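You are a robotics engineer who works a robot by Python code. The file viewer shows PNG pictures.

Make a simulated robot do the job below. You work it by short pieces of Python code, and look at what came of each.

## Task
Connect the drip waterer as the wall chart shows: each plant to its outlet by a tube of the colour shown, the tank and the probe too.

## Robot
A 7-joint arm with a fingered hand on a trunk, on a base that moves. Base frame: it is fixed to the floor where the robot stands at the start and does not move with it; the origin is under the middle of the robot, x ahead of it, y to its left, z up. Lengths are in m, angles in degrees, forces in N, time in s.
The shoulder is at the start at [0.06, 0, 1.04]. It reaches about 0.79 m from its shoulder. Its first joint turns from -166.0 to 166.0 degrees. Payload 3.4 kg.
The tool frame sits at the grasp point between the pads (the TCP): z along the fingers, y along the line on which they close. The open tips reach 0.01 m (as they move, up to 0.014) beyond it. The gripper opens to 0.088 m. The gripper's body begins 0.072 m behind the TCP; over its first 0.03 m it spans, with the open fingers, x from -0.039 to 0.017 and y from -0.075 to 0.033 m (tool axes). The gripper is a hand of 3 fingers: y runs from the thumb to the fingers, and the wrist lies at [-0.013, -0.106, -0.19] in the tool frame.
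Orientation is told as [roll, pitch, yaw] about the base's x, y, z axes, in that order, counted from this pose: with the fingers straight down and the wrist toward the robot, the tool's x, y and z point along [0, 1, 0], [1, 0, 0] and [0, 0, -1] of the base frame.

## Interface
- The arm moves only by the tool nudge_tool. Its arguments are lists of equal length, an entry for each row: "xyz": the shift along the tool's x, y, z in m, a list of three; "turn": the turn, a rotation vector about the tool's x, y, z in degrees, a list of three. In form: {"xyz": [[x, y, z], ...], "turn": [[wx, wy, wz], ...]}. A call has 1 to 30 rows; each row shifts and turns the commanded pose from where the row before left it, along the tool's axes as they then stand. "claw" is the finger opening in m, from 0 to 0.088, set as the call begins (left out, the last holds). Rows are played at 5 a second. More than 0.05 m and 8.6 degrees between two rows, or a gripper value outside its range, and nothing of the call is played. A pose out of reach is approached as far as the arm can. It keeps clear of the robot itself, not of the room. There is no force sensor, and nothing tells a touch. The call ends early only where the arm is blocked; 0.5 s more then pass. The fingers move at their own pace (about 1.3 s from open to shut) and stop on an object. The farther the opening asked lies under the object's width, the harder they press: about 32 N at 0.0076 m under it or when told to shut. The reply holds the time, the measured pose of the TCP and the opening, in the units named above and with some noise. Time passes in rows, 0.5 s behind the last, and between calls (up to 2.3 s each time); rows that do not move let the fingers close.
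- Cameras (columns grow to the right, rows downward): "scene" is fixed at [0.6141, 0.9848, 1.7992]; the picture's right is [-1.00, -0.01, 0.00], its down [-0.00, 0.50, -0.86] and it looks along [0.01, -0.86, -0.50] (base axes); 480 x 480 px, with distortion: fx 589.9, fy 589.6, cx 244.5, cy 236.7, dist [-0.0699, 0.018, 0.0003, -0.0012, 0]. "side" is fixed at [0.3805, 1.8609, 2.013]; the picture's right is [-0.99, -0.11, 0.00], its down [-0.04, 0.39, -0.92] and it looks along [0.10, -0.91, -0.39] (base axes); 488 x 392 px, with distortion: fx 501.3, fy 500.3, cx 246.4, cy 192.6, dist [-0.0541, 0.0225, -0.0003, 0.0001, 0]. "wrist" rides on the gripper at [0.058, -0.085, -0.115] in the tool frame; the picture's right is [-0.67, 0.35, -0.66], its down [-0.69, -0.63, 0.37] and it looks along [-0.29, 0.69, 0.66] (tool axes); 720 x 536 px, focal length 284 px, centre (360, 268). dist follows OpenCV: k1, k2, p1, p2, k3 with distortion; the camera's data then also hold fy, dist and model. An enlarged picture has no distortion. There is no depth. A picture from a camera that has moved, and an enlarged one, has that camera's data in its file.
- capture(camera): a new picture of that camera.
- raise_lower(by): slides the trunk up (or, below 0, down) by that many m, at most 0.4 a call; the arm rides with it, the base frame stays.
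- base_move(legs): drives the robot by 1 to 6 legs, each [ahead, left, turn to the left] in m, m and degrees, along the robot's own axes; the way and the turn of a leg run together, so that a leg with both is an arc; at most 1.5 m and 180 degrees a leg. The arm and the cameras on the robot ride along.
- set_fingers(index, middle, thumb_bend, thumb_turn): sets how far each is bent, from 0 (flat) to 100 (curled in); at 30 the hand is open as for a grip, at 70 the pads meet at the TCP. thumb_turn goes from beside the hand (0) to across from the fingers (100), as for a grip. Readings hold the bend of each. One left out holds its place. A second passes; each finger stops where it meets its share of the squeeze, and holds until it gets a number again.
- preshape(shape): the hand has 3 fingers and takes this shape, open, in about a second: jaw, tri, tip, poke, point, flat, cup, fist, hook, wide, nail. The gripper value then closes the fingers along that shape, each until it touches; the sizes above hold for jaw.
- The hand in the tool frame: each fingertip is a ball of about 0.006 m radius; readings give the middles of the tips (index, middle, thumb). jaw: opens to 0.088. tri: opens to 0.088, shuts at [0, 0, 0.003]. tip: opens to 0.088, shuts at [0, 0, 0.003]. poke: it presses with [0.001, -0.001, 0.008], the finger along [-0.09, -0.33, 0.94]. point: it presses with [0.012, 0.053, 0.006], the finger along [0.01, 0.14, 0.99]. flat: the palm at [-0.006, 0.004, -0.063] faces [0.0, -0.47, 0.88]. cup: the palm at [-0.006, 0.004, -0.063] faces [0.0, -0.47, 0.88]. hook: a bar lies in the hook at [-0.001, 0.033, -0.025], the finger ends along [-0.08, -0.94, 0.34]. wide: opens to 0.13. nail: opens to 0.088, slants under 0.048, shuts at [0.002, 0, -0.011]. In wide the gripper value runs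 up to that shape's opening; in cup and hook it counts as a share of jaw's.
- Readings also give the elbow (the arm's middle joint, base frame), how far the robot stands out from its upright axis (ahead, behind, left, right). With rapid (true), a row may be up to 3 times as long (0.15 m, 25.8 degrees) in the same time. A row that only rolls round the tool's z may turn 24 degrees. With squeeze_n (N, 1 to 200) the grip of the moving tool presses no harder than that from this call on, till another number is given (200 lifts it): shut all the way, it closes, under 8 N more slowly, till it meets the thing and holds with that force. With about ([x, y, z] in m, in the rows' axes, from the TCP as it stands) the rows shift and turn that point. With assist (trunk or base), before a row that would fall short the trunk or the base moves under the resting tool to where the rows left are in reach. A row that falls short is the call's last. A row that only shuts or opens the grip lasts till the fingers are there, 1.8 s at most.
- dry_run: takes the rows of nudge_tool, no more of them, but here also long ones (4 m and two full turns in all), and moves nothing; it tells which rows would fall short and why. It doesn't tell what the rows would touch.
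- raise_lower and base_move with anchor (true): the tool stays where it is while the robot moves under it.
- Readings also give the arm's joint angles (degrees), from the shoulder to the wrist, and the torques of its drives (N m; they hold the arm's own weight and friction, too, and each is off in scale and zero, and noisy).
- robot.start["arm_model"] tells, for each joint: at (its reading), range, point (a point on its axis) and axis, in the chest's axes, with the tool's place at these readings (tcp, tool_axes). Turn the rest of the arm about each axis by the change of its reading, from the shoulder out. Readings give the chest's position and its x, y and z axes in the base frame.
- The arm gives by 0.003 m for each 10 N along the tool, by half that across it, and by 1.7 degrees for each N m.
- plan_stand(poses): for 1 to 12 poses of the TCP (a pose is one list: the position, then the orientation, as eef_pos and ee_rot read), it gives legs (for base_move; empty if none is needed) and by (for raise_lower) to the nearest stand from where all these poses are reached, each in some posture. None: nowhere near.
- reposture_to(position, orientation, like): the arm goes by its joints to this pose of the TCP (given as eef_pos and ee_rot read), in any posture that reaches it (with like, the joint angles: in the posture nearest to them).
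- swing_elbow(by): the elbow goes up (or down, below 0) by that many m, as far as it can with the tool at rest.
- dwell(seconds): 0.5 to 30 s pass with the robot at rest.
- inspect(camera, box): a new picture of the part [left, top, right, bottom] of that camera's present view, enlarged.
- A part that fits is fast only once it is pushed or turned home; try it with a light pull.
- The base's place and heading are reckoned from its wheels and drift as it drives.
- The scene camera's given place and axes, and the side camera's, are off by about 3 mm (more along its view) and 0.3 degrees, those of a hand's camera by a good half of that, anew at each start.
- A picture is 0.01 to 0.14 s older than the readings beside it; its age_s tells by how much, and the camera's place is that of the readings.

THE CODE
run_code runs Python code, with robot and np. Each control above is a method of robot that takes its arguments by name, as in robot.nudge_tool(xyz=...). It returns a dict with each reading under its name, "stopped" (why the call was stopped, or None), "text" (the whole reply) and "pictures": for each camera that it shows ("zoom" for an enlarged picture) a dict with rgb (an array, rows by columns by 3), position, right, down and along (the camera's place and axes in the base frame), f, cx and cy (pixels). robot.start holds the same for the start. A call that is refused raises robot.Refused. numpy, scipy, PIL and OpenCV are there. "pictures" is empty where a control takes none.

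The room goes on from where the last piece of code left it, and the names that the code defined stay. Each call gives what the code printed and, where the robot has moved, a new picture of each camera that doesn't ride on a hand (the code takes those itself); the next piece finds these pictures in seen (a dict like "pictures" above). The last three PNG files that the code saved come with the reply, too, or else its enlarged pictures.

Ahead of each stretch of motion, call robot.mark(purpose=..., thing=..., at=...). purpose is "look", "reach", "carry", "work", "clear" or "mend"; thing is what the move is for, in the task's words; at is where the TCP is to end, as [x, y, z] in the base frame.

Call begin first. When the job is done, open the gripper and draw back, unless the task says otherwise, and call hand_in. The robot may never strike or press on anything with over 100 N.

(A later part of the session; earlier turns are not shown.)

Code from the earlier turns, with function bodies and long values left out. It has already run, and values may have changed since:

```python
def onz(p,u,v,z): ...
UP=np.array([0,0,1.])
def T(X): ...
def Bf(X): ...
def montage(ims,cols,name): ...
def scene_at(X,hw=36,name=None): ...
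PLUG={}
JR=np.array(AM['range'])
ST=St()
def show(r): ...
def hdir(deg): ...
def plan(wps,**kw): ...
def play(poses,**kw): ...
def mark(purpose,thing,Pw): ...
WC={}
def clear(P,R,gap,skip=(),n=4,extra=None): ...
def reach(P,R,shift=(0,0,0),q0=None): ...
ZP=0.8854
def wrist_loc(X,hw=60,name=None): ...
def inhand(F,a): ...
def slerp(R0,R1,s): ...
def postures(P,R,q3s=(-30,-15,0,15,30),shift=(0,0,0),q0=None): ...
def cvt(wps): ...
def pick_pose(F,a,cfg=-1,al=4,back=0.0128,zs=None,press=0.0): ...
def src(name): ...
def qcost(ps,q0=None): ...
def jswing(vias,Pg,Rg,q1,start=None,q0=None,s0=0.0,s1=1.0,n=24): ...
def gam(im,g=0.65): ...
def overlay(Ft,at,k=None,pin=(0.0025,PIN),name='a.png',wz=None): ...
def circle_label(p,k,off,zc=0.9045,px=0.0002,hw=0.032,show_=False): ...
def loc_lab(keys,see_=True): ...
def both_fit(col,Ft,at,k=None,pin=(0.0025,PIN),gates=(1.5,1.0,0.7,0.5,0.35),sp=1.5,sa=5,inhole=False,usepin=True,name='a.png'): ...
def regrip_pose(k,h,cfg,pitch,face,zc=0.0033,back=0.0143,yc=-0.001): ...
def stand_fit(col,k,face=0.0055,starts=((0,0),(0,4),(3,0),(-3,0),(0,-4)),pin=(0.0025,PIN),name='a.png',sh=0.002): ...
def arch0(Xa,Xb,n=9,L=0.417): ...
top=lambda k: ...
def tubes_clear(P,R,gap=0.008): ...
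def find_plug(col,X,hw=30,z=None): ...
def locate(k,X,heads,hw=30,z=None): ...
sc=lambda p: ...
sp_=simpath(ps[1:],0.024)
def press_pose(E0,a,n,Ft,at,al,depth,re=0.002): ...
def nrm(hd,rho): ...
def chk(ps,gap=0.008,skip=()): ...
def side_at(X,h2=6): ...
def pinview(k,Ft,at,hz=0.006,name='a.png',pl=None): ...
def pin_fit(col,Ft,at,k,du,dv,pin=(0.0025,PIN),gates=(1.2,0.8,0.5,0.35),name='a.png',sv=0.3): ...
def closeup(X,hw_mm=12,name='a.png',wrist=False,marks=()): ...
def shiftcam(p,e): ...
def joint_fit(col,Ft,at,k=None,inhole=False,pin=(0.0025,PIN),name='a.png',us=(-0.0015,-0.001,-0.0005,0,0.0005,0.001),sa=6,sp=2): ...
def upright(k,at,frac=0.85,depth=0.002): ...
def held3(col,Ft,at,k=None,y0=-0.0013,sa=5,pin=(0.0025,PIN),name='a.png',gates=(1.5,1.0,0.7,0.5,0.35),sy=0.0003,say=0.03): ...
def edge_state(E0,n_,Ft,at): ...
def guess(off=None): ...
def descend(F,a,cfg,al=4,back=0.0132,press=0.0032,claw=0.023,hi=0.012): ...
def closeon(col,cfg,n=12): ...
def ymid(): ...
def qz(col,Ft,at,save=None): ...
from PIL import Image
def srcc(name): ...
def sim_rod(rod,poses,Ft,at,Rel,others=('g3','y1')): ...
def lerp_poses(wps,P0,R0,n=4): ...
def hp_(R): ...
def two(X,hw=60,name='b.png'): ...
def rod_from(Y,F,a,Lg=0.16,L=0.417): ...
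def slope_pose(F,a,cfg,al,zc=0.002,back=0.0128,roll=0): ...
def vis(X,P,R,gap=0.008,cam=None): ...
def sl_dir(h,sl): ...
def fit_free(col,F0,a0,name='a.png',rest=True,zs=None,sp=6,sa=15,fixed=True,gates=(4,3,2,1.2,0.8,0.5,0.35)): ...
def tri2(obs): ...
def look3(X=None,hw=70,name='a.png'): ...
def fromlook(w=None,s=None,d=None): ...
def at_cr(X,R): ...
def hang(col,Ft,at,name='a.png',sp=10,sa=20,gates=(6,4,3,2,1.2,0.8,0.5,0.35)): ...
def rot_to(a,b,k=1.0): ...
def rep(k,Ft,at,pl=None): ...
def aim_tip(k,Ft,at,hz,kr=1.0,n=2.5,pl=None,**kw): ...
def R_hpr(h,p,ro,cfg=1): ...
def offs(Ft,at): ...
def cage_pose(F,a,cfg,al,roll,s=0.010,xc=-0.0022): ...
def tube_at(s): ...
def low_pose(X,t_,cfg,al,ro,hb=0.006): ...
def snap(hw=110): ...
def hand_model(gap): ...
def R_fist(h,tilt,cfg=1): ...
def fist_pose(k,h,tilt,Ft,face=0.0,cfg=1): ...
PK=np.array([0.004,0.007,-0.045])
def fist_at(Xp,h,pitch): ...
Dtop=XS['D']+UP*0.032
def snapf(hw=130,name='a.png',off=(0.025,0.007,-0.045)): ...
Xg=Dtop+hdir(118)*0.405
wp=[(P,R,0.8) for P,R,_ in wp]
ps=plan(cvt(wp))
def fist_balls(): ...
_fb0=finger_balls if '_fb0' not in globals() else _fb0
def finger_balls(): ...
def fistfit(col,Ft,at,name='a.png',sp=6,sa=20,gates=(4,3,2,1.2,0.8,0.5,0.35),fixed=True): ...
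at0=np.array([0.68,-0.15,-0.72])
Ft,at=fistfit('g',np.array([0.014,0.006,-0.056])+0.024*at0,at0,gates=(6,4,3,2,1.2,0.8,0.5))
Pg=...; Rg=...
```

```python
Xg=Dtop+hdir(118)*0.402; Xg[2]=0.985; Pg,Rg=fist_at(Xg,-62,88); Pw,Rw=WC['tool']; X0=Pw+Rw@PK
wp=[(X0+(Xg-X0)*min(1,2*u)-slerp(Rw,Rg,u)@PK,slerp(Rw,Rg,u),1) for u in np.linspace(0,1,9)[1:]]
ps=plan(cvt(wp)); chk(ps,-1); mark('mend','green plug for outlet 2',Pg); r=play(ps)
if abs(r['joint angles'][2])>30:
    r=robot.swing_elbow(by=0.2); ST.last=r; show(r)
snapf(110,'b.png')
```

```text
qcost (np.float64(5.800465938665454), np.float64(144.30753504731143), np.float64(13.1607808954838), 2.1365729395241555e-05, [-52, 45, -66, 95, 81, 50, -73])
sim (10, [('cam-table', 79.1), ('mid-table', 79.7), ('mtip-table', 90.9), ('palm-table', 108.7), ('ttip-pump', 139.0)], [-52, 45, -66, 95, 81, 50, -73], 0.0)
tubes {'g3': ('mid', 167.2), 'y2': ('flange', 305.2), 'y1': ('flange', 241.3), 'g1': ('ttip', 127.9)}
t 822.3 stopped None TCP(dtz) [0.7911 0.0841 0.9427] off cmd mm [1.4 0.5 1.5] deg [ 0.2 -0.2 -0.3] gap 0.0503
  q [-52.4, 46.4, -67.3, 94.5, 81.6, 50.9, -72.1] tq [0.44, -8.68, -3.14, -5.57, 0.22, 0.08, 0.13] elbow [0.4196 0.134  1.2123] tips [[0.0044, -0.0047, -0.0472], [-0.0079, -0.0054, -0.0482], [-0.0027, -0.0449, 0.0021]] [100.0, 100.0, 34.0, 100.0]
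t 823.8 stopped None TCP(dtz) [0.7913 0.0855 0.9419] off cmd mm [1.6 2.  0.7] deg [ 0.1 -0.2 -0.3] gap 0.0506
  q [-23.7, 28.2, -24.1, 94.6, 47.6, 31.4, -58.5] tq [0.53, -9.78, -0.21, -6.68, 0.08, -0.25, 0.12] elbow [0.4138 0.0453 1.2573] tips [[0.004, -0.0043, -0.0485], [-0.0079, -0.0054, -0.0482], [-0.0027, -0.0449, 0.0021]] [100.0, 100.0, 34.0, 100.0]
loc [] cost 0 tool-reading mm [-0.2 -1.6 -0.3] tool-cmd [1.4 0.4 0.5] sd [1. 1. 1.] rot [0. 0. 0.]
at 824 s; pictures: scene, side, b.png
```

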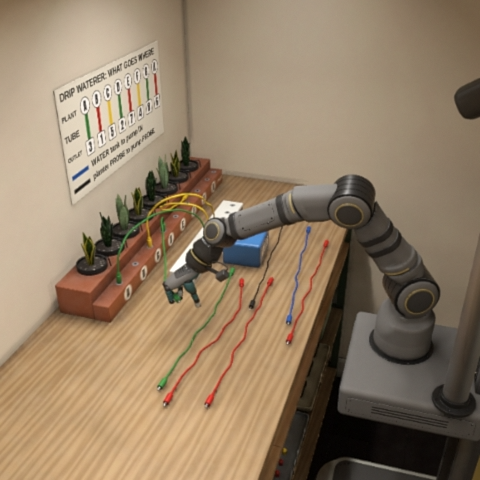

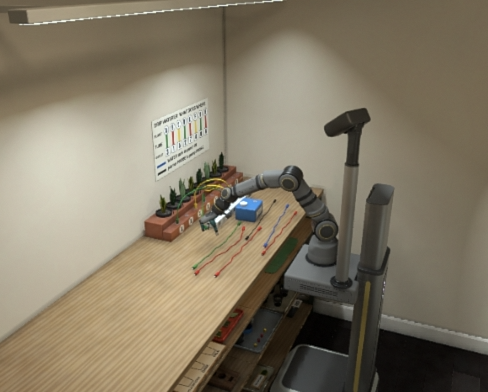

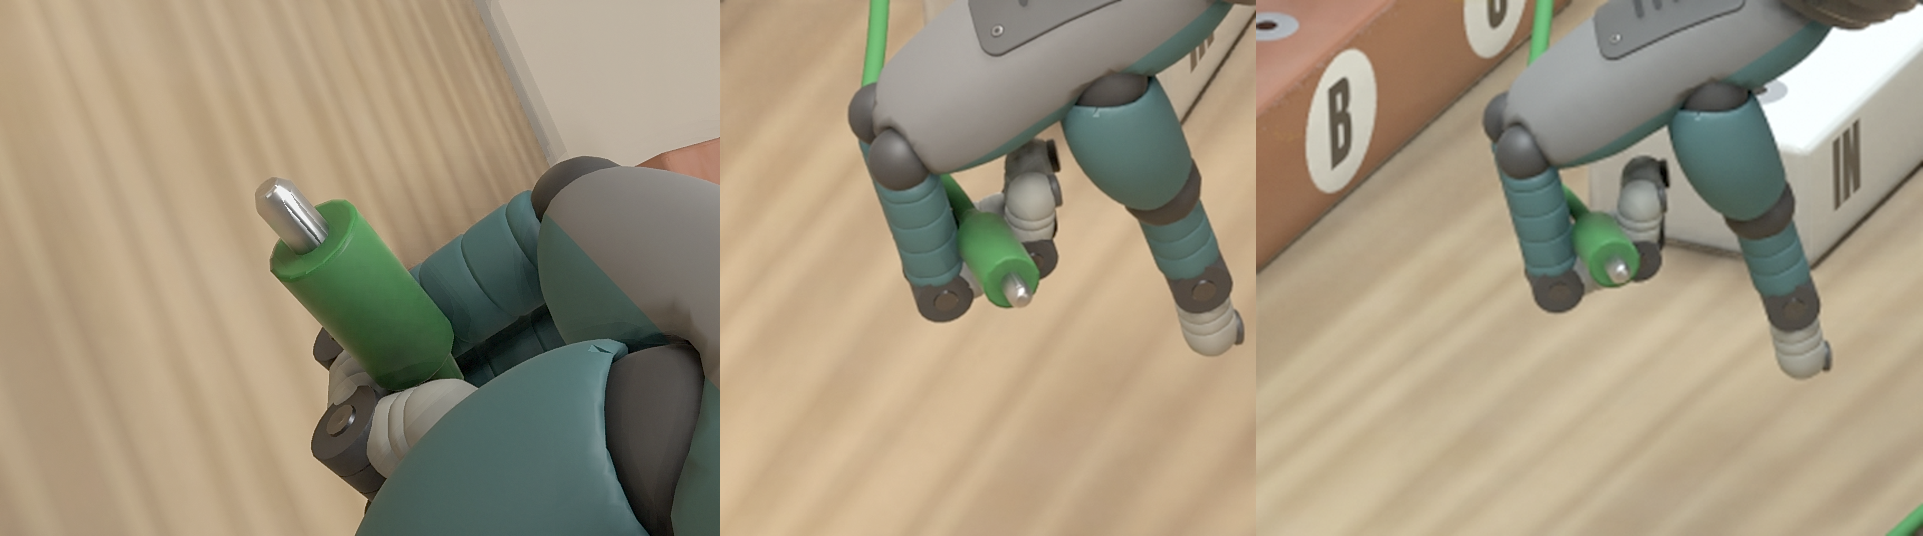

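```python
Ft,at=fistfit('g',[0.033,0.003,-0.047],[1,-0.15,-0.05],gates=(6,4,3,2,1.2,0.8,0.5))
Pw,Rw=WC['tool']; X=Pw+Rw@np.array([0.01,0.005,-0.045]); a=scene_at(X,13); b=side_at(X,8)
Image.fromarray(np.hstack([np.asarray(Image.fromarray(np.asarray(gam(q['rgb']))).resize((720,720),Image.LANCZOS)) for q in (a,b)])).save('b.png')
```

```text
[0.7751 0.117  0.9857] head 129.5 slope -8.0 [153, 116] 31.0 [0.05 0.06 0.04 0.16 0.26]
  in hand [ 33.5   1.8 -46.8] [ 0.96 -0.2  -0.18] shoulder [ 10.3   6.7 -42.5] cone end [  2.6   8.3 -41.1]
at 824 s; pictures: a.png, b.png
```

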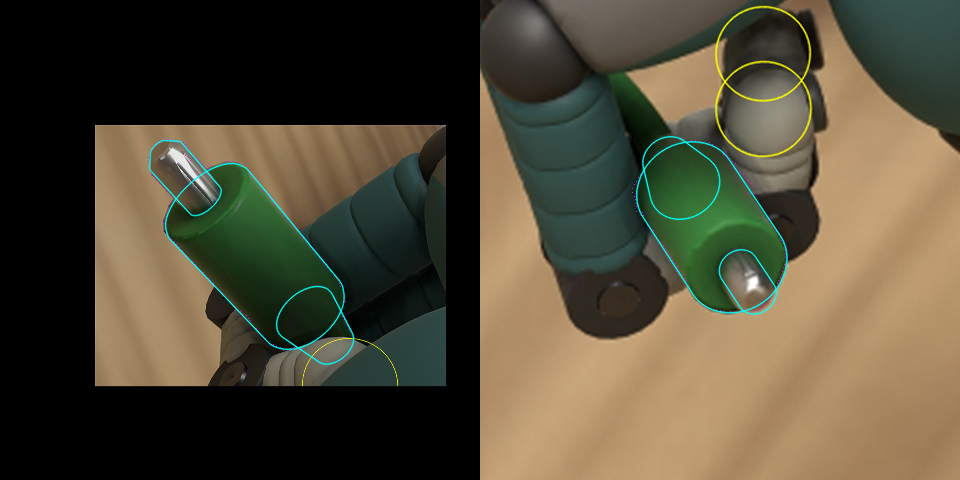

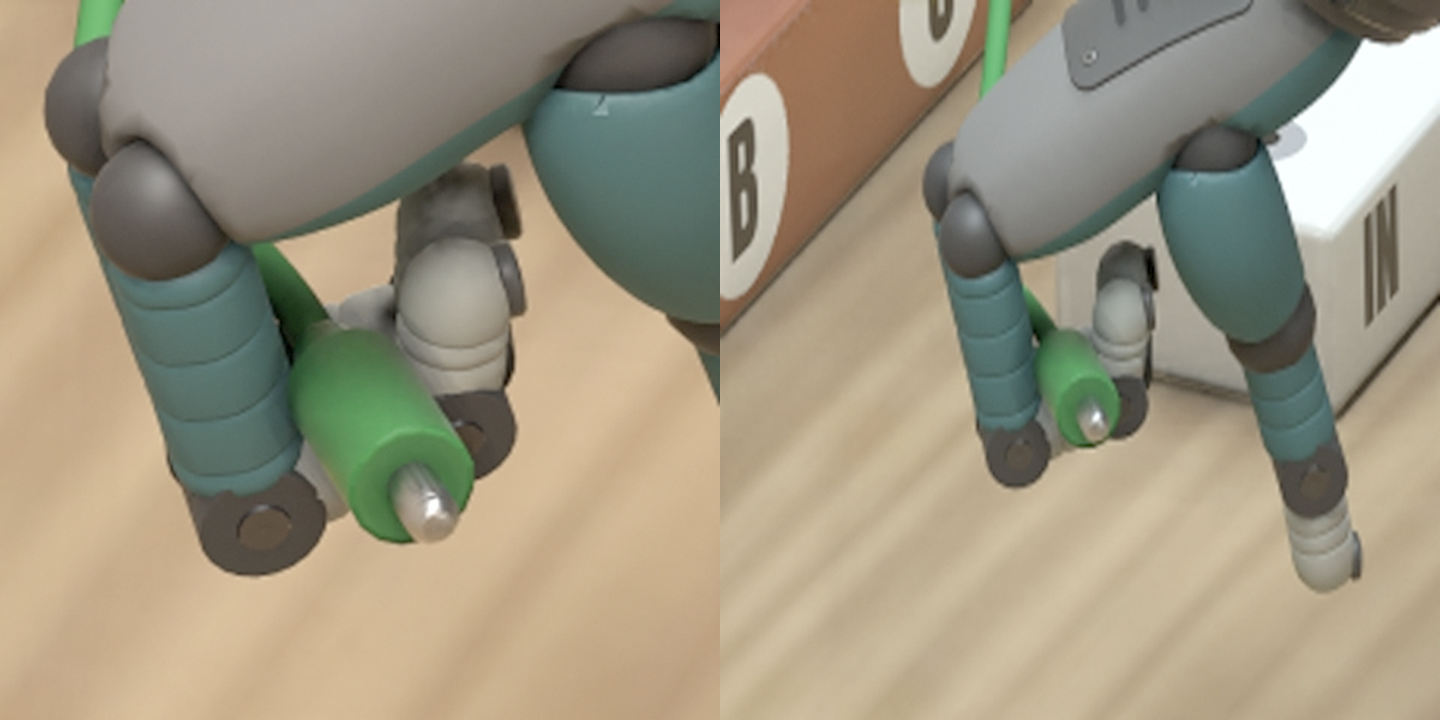

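```python
def pocket_view(name='b.png'):
    Pw,Rw=WC['tool']; X=Pw+Rw@np.array([0.01,-0.002,-0.04]); a=scene_at(X,15); b=side_at(X,9); c=wrist_loc(X+Rw@np.array([0.01,0,0]),100)
    Image.fromarray(np.hstack([np.asarray(Image.fromarray(np.asarray(gam(q['rgb']))).resize((int(q['rgb'].shape[1]*600/q['rgb'].shape[0]),600),Image.LANCZOS)) for q in (a,b,c)])).save(name)
r=robot.set_fingers(thumb_bend=100); print(r['clock'],r['fingertips'],r['bend'])
for i in range(3):
    r=robot.dwell(seconds=0.5); ST.last=r; print(r['clock'],r['fingertips'],r['bend'])
guess(); pocket_view(); Ft,at=fistfit('g',Ft,at)
```

```text
825.2 [[0.0048, -0.0014, -0.0492], [-0.0079, -0.0054, -0.0482], [0.0059, 0.015, -0.0109]] [100.0, 100.0, 89.0, 95.0]
825.8 [[0.0038, -0.0018, -0.0503], [-0.0079, -0.0054, -0.0482], [0.0066, 0.0163, -0.0122]] [100.0, 100.0, 89.0, 94.0]
826.3 [[0.0038, -0.0018, -0.0503], [-0.0079, -0.0054, -0.0482], [0.0066, 0.0163, -0.0122]] [100.0, 100.0, 89.0, 94.0]
826.8 [[0.0038, -0.0018, -0.0503], [-0.0079, -0.0054, -0.0482], [0.0066, 0.0163, -0.0122]] [100.0, 100.0, 89.0, 94.0]
loc [] cost 0 tool-reading mm [-0.2 -1.6 -0.3] tool-cmd [1.4 0.1 0.4] sd [1. 1. 1.] rot [0. 0. 0.]
[0.7774 0.1188 0.9862] head 126.2 slope -7.9 [140, 104] 15.6 [0.05 0.06 0.04 0.17 0.27]
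  in hand [ 34.1   4.7 -47.3] [ 0.97 -0.15 -0.17] shoulder [ 10.7   8.2 -43.1] cone end [  2.9   9.4 -41.7]
at 827 s; pictures: scene, side, a.png
```

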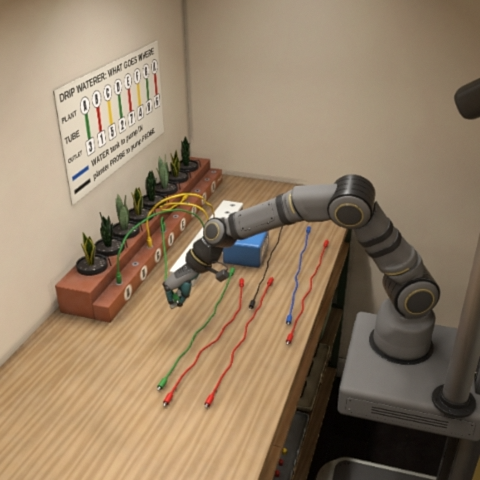

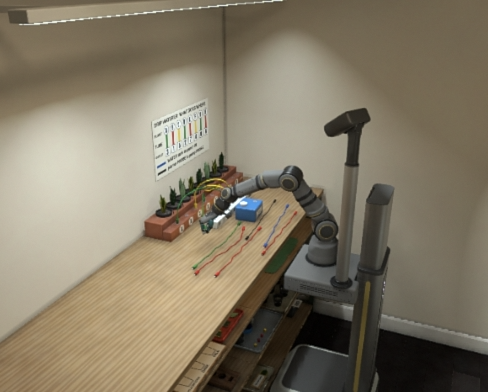

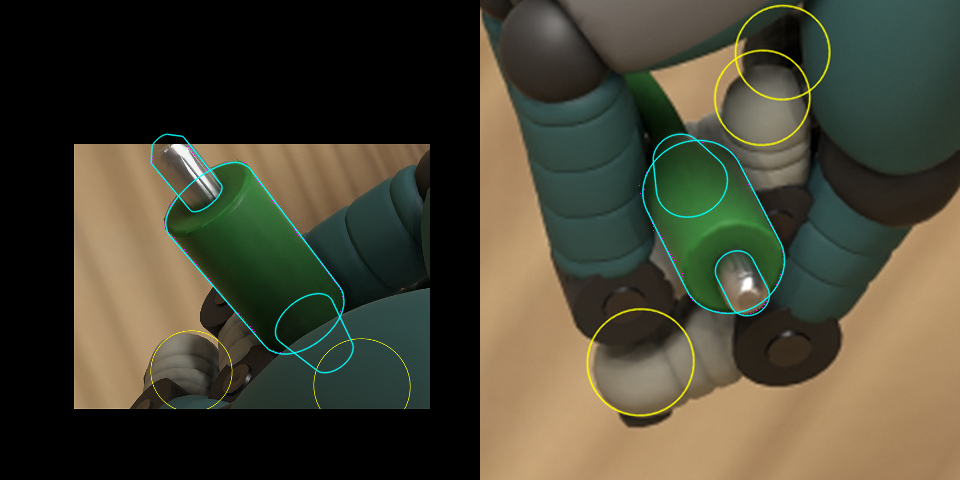

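```python
r=robot.set_fingers(index=95,thumb_bend=55); print(r['fingertips'],r['bend'])
Xg=Dtop+hdir(118)*0.410; Xg[2]=0.985; Pg,Rg=fist_at(Xg,-62,100)
ps=plan(cvt([(Pg,Rg,5)])); print(qcost(ps)); mark('mend','green plug for outlet 2',Pg); r=play(ps)
guess(); pocket_view(); Ft,at=fistfit('g',Ft-np.array([0.009,0,0]),[1,-0.1,0],gates=(6,4,3,2,1.2,0.8,0.5))
```

```text
[[0.0043, -0.01, -0.0422], [-0.0079, -0.0054, -0.0482], [-0.0005, -0.0205, 0.0013]] [95.0, 100.0, 38.0, 100.0]
(np.float64(1.6647972134189004), np.float64(34.45193836905276), np.float64(31.4), 8.48000440416729e-05, [-17, 30, -20, 92, 55, 41, -61])
t 830.1 stopped None TCP(dtz) [0.783  0.0993 0.9421] off cmd mm [1.5 0.4 1.1] deg [ 0.1 -0.2 -0.3] gap 0.0308
  q [-17.2, 30.2, -19.9, 91.8, 55.1, 40.9, -59.8] tq [0.46, -9.24, -0.08, -6.41, 0.32, 0.09, 0.02] elbow [0.4273 0.0325 1.2535] tips [[0.0043, -0.01, -0.0422], [-0.0079, -0.0054, -0.0482], [0.0004, -0.023, 0.002]] [95.0, 100.0, 44.0, 100.0]
loc [] cost 0 tool-reading mm [-0.4 -0.8 -0.4] tool-cmd [ 1.1 -0.4  0.7] sd [1. 1. 1.] rot [0. 0. 0.]
[0.779  0.1081 0.9862] head 136.3 slope -17.4 [79, 57] 20.3 [0.08 0.08 0.07 0.33 0.36]
  in hand [ 16.    1.1 -44.1] [ 0.94 -0.3  -0.13] shoulder [ -6.7   8.3 -40.9] cone end [-14.2  10.7 -39.8]
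at 830 s; pictures: scene, side, a.png
```

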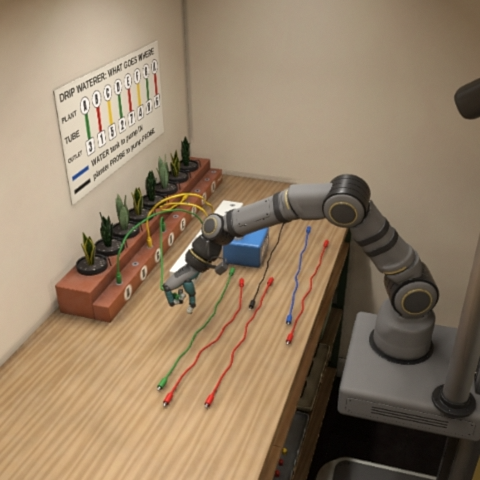

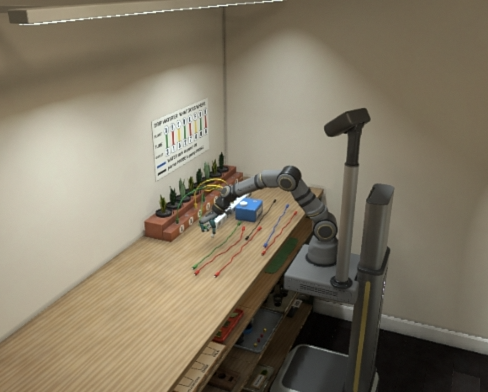

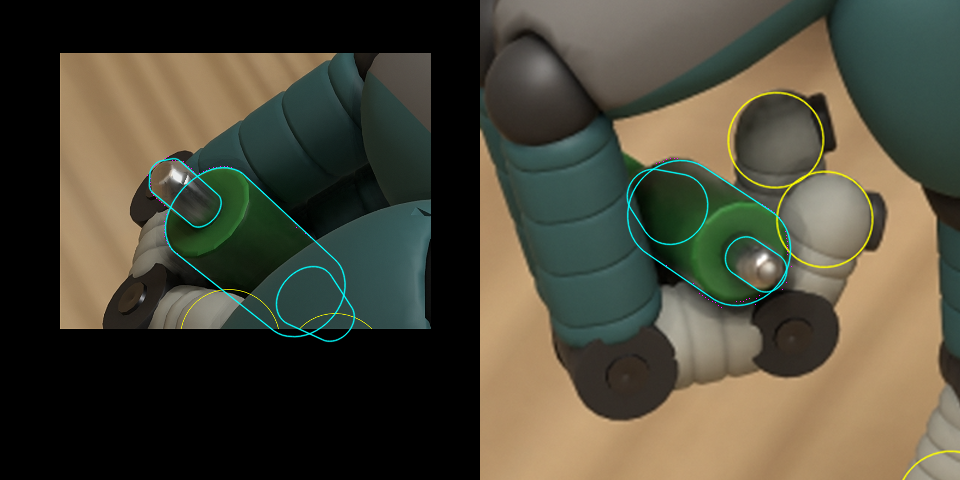

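```python
Xg=Dtop+hdir(118)*0.392; Xg[2]=0.985; Pg,Rg=fist_at(Xg,-66,80)
ps=plan(cvt([(Pg,Rg,5)])); print(qcost(ps)); mark('mend','green plug for outlet 2',Pg); r=play(ps)
guess(); Ft,at=fistfit('g',Ft+np.array([0.005,0,0]),[1,-0.2,-0.1],gates=(6,4,3,2,1.2,0.8,0.5)); pocket_view(); 
```

```text
(np.float64(2.991088637452812), np.float64(72.4686192334523), np.float64(24.167354260401606), 1.3631179926973848e-05, [-31, 28, -30, 97, 40, 24, -51])
t 832.1 stopped None TCP(dtz) [0.7975 0.07   0.9435] off cmd mm [1.2 0.6 1.1] deg [ 0.1  0.  -0.4] gap 0.0308
  q [-30.4, 28.0, -29.6, 96.4, 39.0, 24.4, -50.1] tq [0.13, -9.39, -1.05, -6.33, 0.05, -0.47, 0.09] elbow [0.4111 0.0572 1.2591] tips [[0.0043, -0.01, -0.0422], [-0.0079, -0.0054, -0.0482], [0.0004, -0.023, 0.002]] [95.0, 100.0, 45.0, 100.0]
loc ['IN', 'B'] cost 2.0 tool-reading mm [-0.6  2.1 -1.5] tool-cmd [ 0.6  2.7 -0.4] sd [0.42 0.74 0.69] rot [0.07 0.01 0.16]
[0.7813 0.1019 0.9861] head 127.3 slope 7.9 [20, 21] 7.4 [0.24 0.31 0.15 0.46 0.77]
  in hand [ 26.5  -1.2 -50. ] [ 0.97 -0.23 -0.03] shoulder [  3.2   4.2 -49.3] cone end [ -4.6   6.  -49. ]
at 832 s; pictures: scene, side, a.png
```

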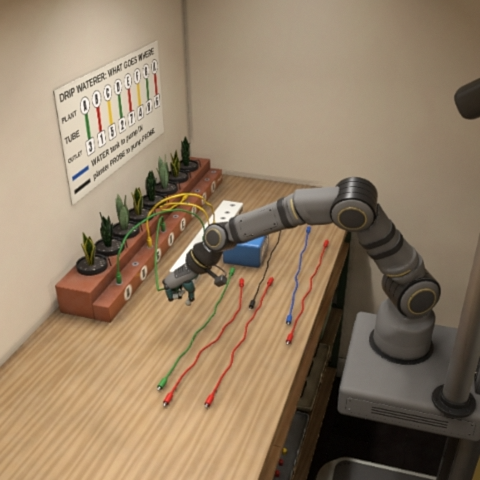

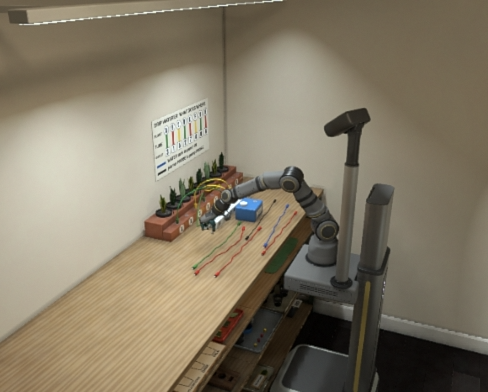

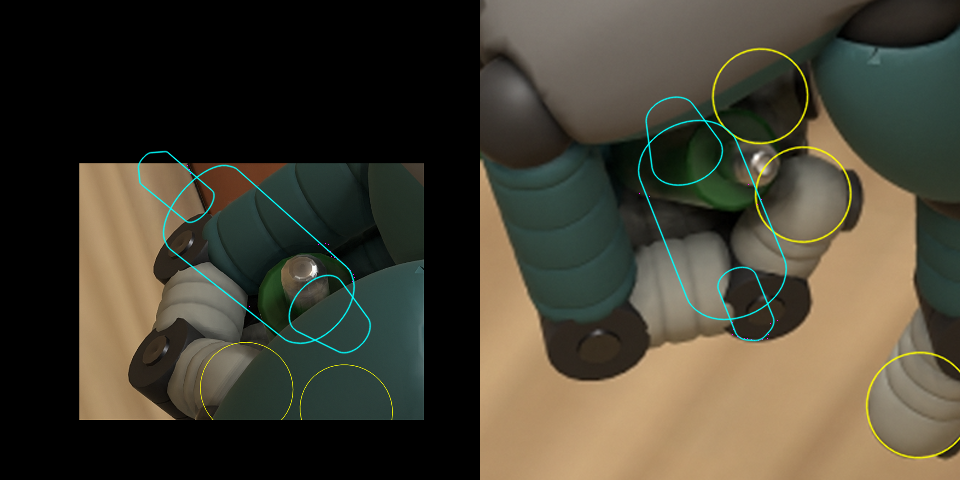

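```python
Pw,Rw=WC['tool']; X=Pw+Rw@np.array([0.0,0.003,-0.048]); wz=wrist_loc(X,60); sz=scene_at(X,14); dz=side_at(X,9)
Image.fromarray(np.hstack([np.asarray(Image.fromarray(np.asarray(gam(q['rgb']))).resize((int(q['rgb'].shape[1]*536/q['rgb'].shape[0]),536),Image.LANCZOS)) for q in (wz,sz,dz)])).save('b.png')
at0=np.array([0.52,-0.62,-0.58]); Ft,at=fistfit('g',[0.005,-0.001,-0.051],at0,gates=(3,2,1.2,0.8,0.5)); two(Bf([.86,-.05,.95]),60,'c.png')
```

```text
[0.7877 0.086  0.9926] head 142.7 slope -25.1 [32, 58] 4.0 [0.15 0.12 0.12 1.   0.35]
  in hand [  8.5  -1.8 -53.5] [ 0.71 -0.43 -0.55] shoulder [ -8.5   8.6 -40.2] cone end [-14.2  12.  -35.7]
at 832 s; pictures: b.png, a.png, c.png
```

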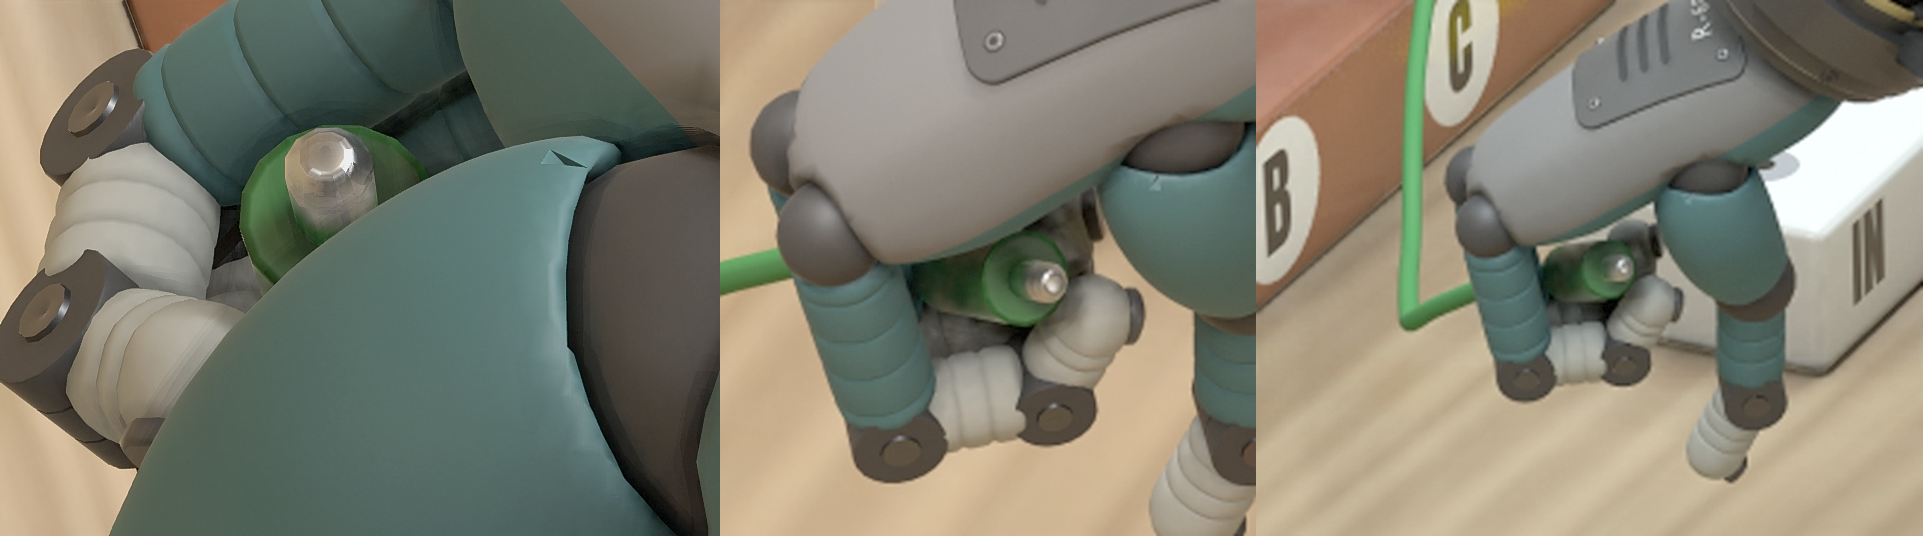

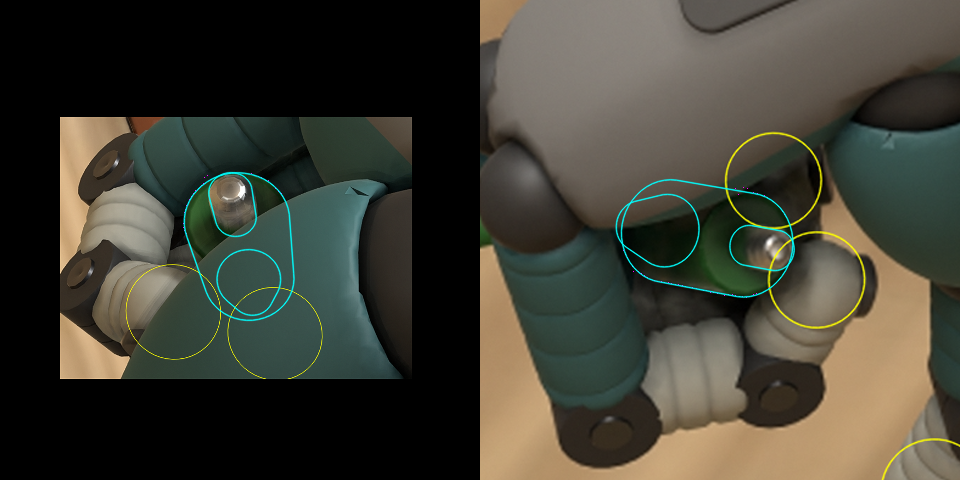

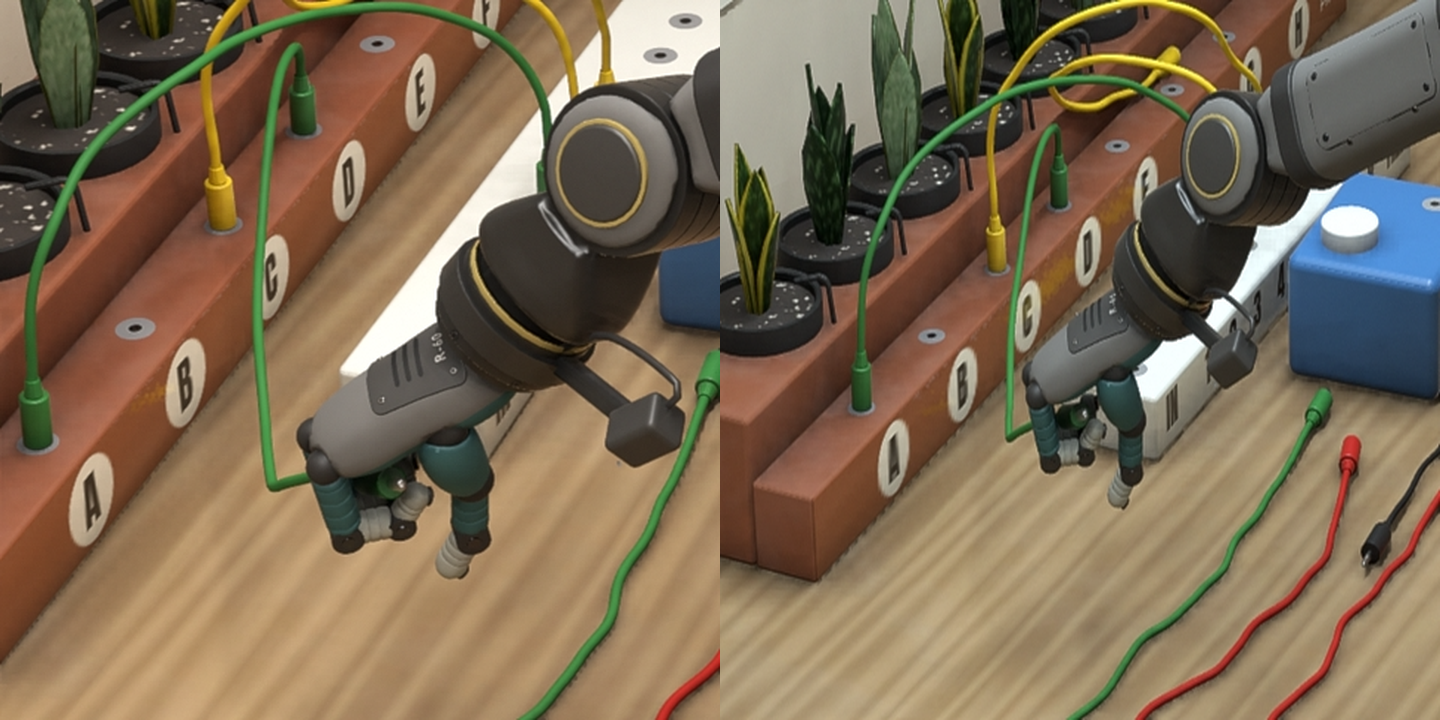

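```python
Xg=Dtop+hdir(118)*0.4085; Xg[2]=0.985; Pg,Rg=fist_at(Xg,-52,108)
ps=plan(cvt([(Pg,Rg,7)])); print(qcost(ps)); mark('mend','green plug for outlet 2',Pg); r=play(ps)
guess(); Ft,at=fistfit('g',[0.016,0.004,-0.043],[0.97,-0.2,-0.05],gates=(6,4,3,2,1.2,0.8,0.5))
if WC['ne'][0]>40 and at[0]>0.88 and Ft[0]>0.011:
    r=robot.set_fingers(index=100); r=robot.dwell(seconds=0.5); print(r['fingertips'],r['bend'])
    r=robot.set_fingers(thumb_bend=100); r=robot.dwell(seconds=0.5); ST.last=r; print(r['fingertips'],r['bend'])
    guess(); Ft,at=fistfit('g',Ft,at,name='b.png',gates=(6,4,3,2,1.2,0.8,0.5))
```

```text
(np.float64(4.204436255413285), np.float64(123.71321762911039), np.float64(24.4), 8.870981136871033e-05, [-9, 36, -15, 83, 57, 55, -66])
t 834.4 stopped None TCP(dtz) [0.78   0.1022 0.9428] off cmd mm [1.5 1.  0.8] deg [ 0.1 -0.  -0.3] gap 0.0308
  q [-8.5, 36.3, -14.5, 82.8, 57.0, 55.2, -65.7] tq [0.52, -10.38, 0.09, -5.98, 0.37, 0.29, 0.03] elbow [0.45   0.0152 1.2364] tips [[0.0043, -0.01, -0.0422], [-0.0079, -0.0054, -0.0482], [0.0004, -0.023, 0.002]] [95.0, 100.0, 45.0, 100.0]
loc [] cost 0 tool-reading mm [ 0.3 -0.6 -1. ] tool-cmd [ 1.8  0.5 -0.2] sd [1. 1. 1.] rot [0. 0. 0.]
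[0.7824 0.1078 0.9839] head 138.2 slope -2.6 [14, 10] 2.6 [ 2.41  1.81  2.56  1.36 11.41]
  in hand [ 15.    6.2 -40.2] [ 0.95 -0.18  0.26] shoulder [ -7.8  10.5 -46.5] cone end [-15.4  11.9 -48.5]
at 835 s; pictures: scene, side, a.png
```

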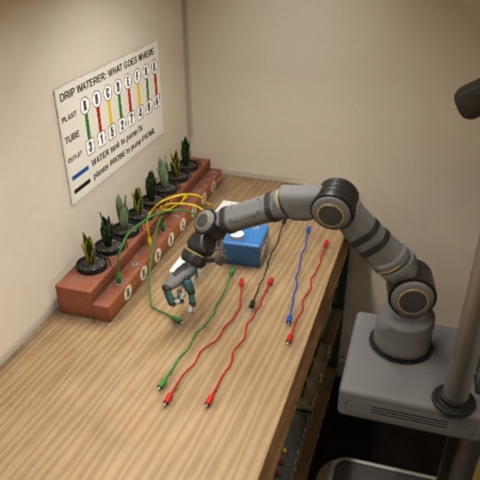

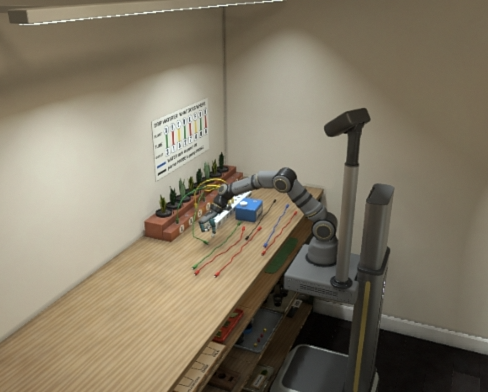

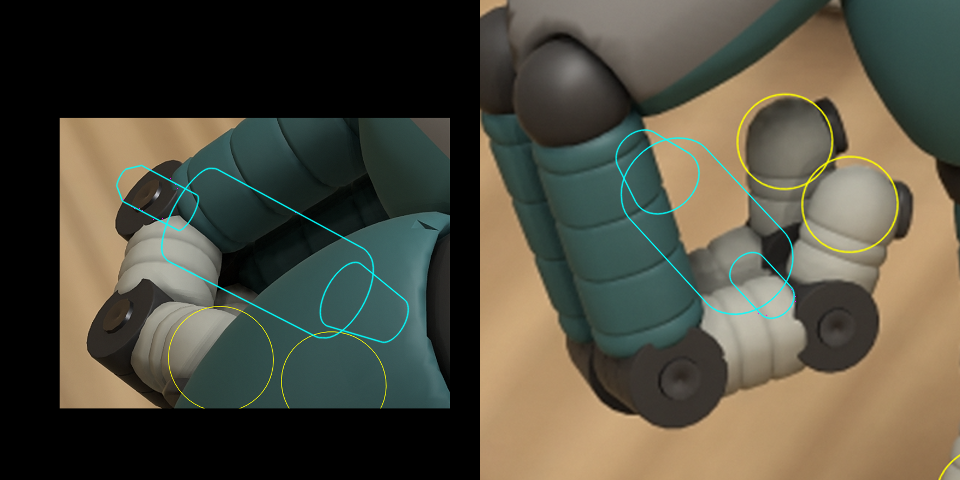

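```python
print(src('replug')); print(src('held3')); print(src('pin_tool')); print(src('edge_state'))
sp_=sc(robot.capture(camera='scene')['pictures']['scene']); X=onz(sp_,(178,320),ZP); print(T(X))
two(Bf([.86,-.03,.92]),55)
PLUG['g1a']=locate('g1a',X,[150,170,190,210],hw=12); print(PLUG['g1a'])
```

```text
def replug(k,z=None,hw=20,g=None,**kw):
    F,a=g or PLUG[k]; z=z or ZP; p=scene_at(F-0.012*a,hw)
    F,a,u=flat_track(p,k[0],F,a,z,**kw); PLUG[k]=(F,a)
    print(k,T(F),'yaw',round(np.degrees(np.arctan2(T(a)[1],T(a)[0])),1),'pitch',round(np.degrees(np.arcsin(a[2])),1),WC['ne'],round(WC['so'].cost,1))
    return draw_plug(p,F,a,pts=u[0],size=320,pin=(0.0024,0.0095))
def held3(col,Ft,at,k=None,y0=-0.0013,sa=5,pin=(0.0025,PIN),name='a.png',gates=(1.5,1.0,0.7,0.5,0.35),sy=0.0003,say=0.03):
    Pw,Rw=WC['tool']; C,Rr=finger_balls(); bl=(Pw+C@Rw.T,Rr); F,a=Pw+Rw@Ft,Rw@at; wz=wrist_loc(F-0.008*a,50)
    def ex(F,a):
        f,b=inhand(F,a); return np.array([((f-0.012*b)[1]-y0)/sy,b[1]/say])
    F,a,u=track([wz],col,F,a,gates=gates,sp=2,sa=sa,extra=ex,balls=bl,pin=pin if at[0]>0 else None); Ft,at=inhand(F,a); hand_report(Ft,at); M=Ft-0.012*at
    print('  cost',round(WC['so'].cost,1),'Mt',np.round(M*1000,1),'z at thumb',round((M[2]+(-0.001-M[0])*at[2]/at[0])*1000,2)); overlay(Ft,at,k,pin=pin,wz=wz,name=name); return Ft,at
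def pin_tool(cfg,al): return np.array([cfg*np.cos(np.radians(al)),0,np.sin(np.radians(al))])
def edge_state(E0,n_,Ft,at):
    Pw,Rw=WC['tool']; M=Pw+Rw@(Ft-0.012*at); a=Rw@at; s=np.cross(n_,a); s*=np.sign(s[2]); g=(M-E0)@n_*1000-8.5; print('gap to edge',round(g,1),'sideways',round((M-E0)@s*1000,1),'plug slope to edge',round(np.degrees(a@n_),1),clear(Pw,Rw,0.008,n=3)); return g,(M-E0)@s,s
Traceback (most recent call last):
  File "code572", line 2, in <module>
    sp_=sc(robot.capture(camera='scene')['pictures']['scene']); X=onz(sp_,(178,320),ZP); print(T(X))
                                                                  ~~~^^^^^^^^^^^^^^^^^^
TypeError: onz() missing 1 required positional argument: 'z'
at 835 s; pictures: none, as the robot has not moved
```

```python
X=onz(sp_,178,320,ZP); print(T(X))
two(Bf([.86,-.03,.92]),55)
try:
    im=locate('g1a',X,[150,170,190,210],hw=12); montage([im],1,'a.png')
except Exception as e: print('ERR',e)
print(src('flat_track')[:600]); print(src('sim_rod')); print(src('rod_from'))
```

```text
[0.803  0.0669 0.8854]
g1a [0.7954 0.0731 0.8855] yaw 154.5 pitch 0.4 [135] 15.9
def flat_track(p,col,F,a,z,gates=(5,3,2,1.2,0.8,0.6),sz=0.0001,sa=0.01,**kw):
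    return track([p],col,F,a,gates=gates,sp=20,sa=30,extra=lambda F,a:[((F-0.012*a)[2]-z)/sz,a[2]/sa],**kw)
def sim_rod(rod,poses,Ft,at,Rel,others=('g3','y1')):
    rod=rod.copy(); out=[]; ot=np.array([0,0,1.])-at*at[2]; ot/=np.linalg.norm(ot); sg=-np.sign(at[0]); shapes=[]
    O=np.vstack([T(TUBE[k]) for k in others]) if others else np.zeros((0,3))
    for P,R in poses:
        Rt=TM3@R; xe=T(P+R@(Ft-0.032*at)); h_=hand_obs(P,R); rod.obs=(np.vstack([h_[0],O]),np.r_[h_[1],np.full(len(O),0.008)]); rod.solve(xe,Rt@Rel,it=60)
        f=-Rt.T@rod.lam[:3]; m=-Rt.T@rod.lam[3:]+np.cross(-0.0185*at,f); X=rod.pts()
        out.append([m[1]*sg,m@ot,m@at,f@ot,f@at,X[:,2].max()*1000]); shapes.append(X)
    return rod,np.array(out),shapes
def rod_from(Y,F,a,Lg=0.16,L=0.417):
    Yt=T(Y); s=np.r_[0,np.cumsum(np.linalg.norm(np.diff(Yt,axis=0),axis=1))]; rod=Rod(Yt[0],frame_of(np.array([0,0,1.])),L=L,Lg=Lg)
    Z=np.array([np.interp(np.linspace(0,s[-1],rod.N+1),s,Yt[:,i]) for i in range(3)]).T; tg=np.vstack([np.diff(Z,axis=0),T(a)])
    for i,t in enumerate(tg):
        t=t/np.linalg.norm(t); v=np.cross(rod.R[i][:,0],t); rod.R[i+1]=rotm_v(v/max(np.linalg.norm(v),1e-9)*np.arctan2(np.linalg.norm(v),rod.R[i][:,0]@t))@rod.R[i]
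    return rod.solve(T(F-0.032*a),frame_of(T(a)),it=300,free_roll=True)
at 835 s; pictures: b.png, a.png
```

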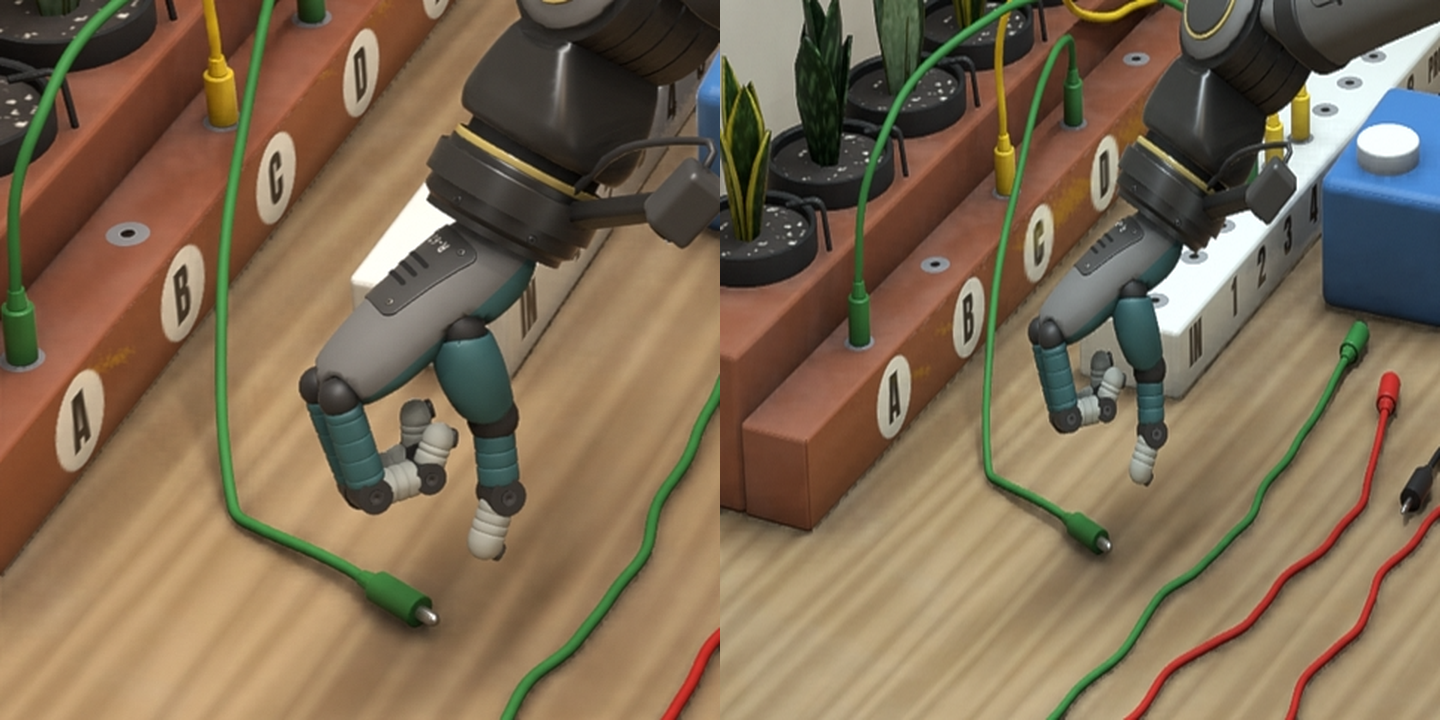

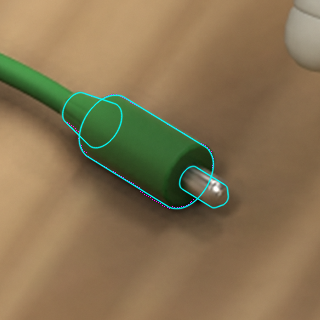

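```python
print(src('fit_lying')); print(src('hand_report'))
F,a=PLUG['g1a']; Pk,Rk=pick_pose(F,a,cfg=1,al=4,back=0.0132); Pa=Pk+UP*0.022
ps=plan(cvt([(Pa,Rk,8)])); print(qcost(ps)); mark('reach','green plug for outlet 2',Pk); r=play(ps,claw=0.023,squeeze_n=20)
r=robot.dwell(seconds=0.5); ST.last=r; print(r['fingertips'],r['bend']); guess()
F,a=fit_free('g',F,a); Ft,at=inhand(F,a); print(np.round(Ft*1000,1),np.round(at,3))
```

```text
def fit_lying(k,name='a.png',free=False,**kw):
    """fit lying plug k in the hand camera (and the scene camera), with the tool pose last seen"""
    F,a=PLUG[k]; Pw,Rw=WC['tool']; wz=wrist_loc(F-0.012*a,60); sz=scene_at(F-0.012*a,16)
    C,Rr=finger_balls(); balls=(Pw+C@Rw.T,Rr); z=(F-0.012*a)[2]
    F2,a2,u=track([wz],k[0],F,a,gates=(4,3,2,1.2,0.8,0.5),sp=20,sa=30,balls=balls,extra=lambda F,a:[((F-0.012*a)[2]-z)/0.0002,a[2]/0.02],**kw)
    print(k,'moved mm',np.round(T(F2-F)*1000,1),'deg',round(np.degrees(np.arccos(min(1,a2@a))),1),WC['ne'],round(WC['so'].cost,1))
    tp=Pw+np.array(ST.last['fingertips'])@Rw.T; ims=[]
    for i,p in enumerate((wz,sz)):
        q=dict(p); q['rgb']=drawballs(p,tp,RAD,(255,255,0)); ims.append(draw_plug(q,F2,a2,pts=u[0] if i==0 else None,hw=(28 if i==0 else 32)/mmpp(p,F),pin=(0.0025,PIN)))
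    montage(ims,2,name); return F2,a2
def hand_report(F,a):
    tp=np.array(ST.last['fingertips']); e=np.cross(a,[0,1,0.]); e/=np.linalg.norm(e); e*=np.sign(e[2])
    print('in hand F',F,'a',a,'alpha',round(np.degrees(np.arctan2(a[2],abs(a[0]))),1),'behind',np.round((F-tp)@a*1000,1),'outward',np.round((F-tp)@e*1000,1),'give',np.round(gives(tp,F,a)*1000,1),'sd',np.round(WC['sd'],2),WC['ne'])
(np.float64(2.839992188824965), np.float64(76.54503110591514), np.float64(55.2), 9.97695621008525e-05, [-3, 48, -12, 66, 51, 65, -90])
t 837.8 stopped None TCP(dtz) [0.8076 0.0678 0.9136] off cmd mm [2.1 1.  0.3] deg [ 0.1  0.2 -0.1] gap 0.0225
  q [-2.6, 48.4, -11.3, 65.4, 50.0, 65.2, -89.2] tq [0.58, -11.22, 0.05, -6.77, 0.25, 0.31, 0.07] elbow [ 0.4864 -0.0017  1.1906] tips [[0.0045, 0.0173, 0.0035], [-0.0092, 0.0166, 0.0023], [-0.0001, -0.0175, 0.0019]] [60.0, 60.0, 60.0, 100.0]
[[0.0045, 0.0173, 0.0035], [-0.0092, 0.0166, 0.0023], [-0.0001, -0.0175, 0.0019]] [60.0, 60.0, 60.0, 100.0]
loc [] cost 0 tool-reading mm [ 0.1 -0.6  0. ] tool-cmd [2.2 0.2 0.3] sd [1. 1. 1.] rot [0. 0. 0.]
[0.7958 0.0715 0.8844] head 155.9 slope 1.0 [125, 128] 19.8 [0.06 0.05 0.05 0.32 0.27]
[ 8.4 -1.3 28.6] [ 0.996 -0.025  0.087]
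at 838 s; pictures: scene, side, a.png
```

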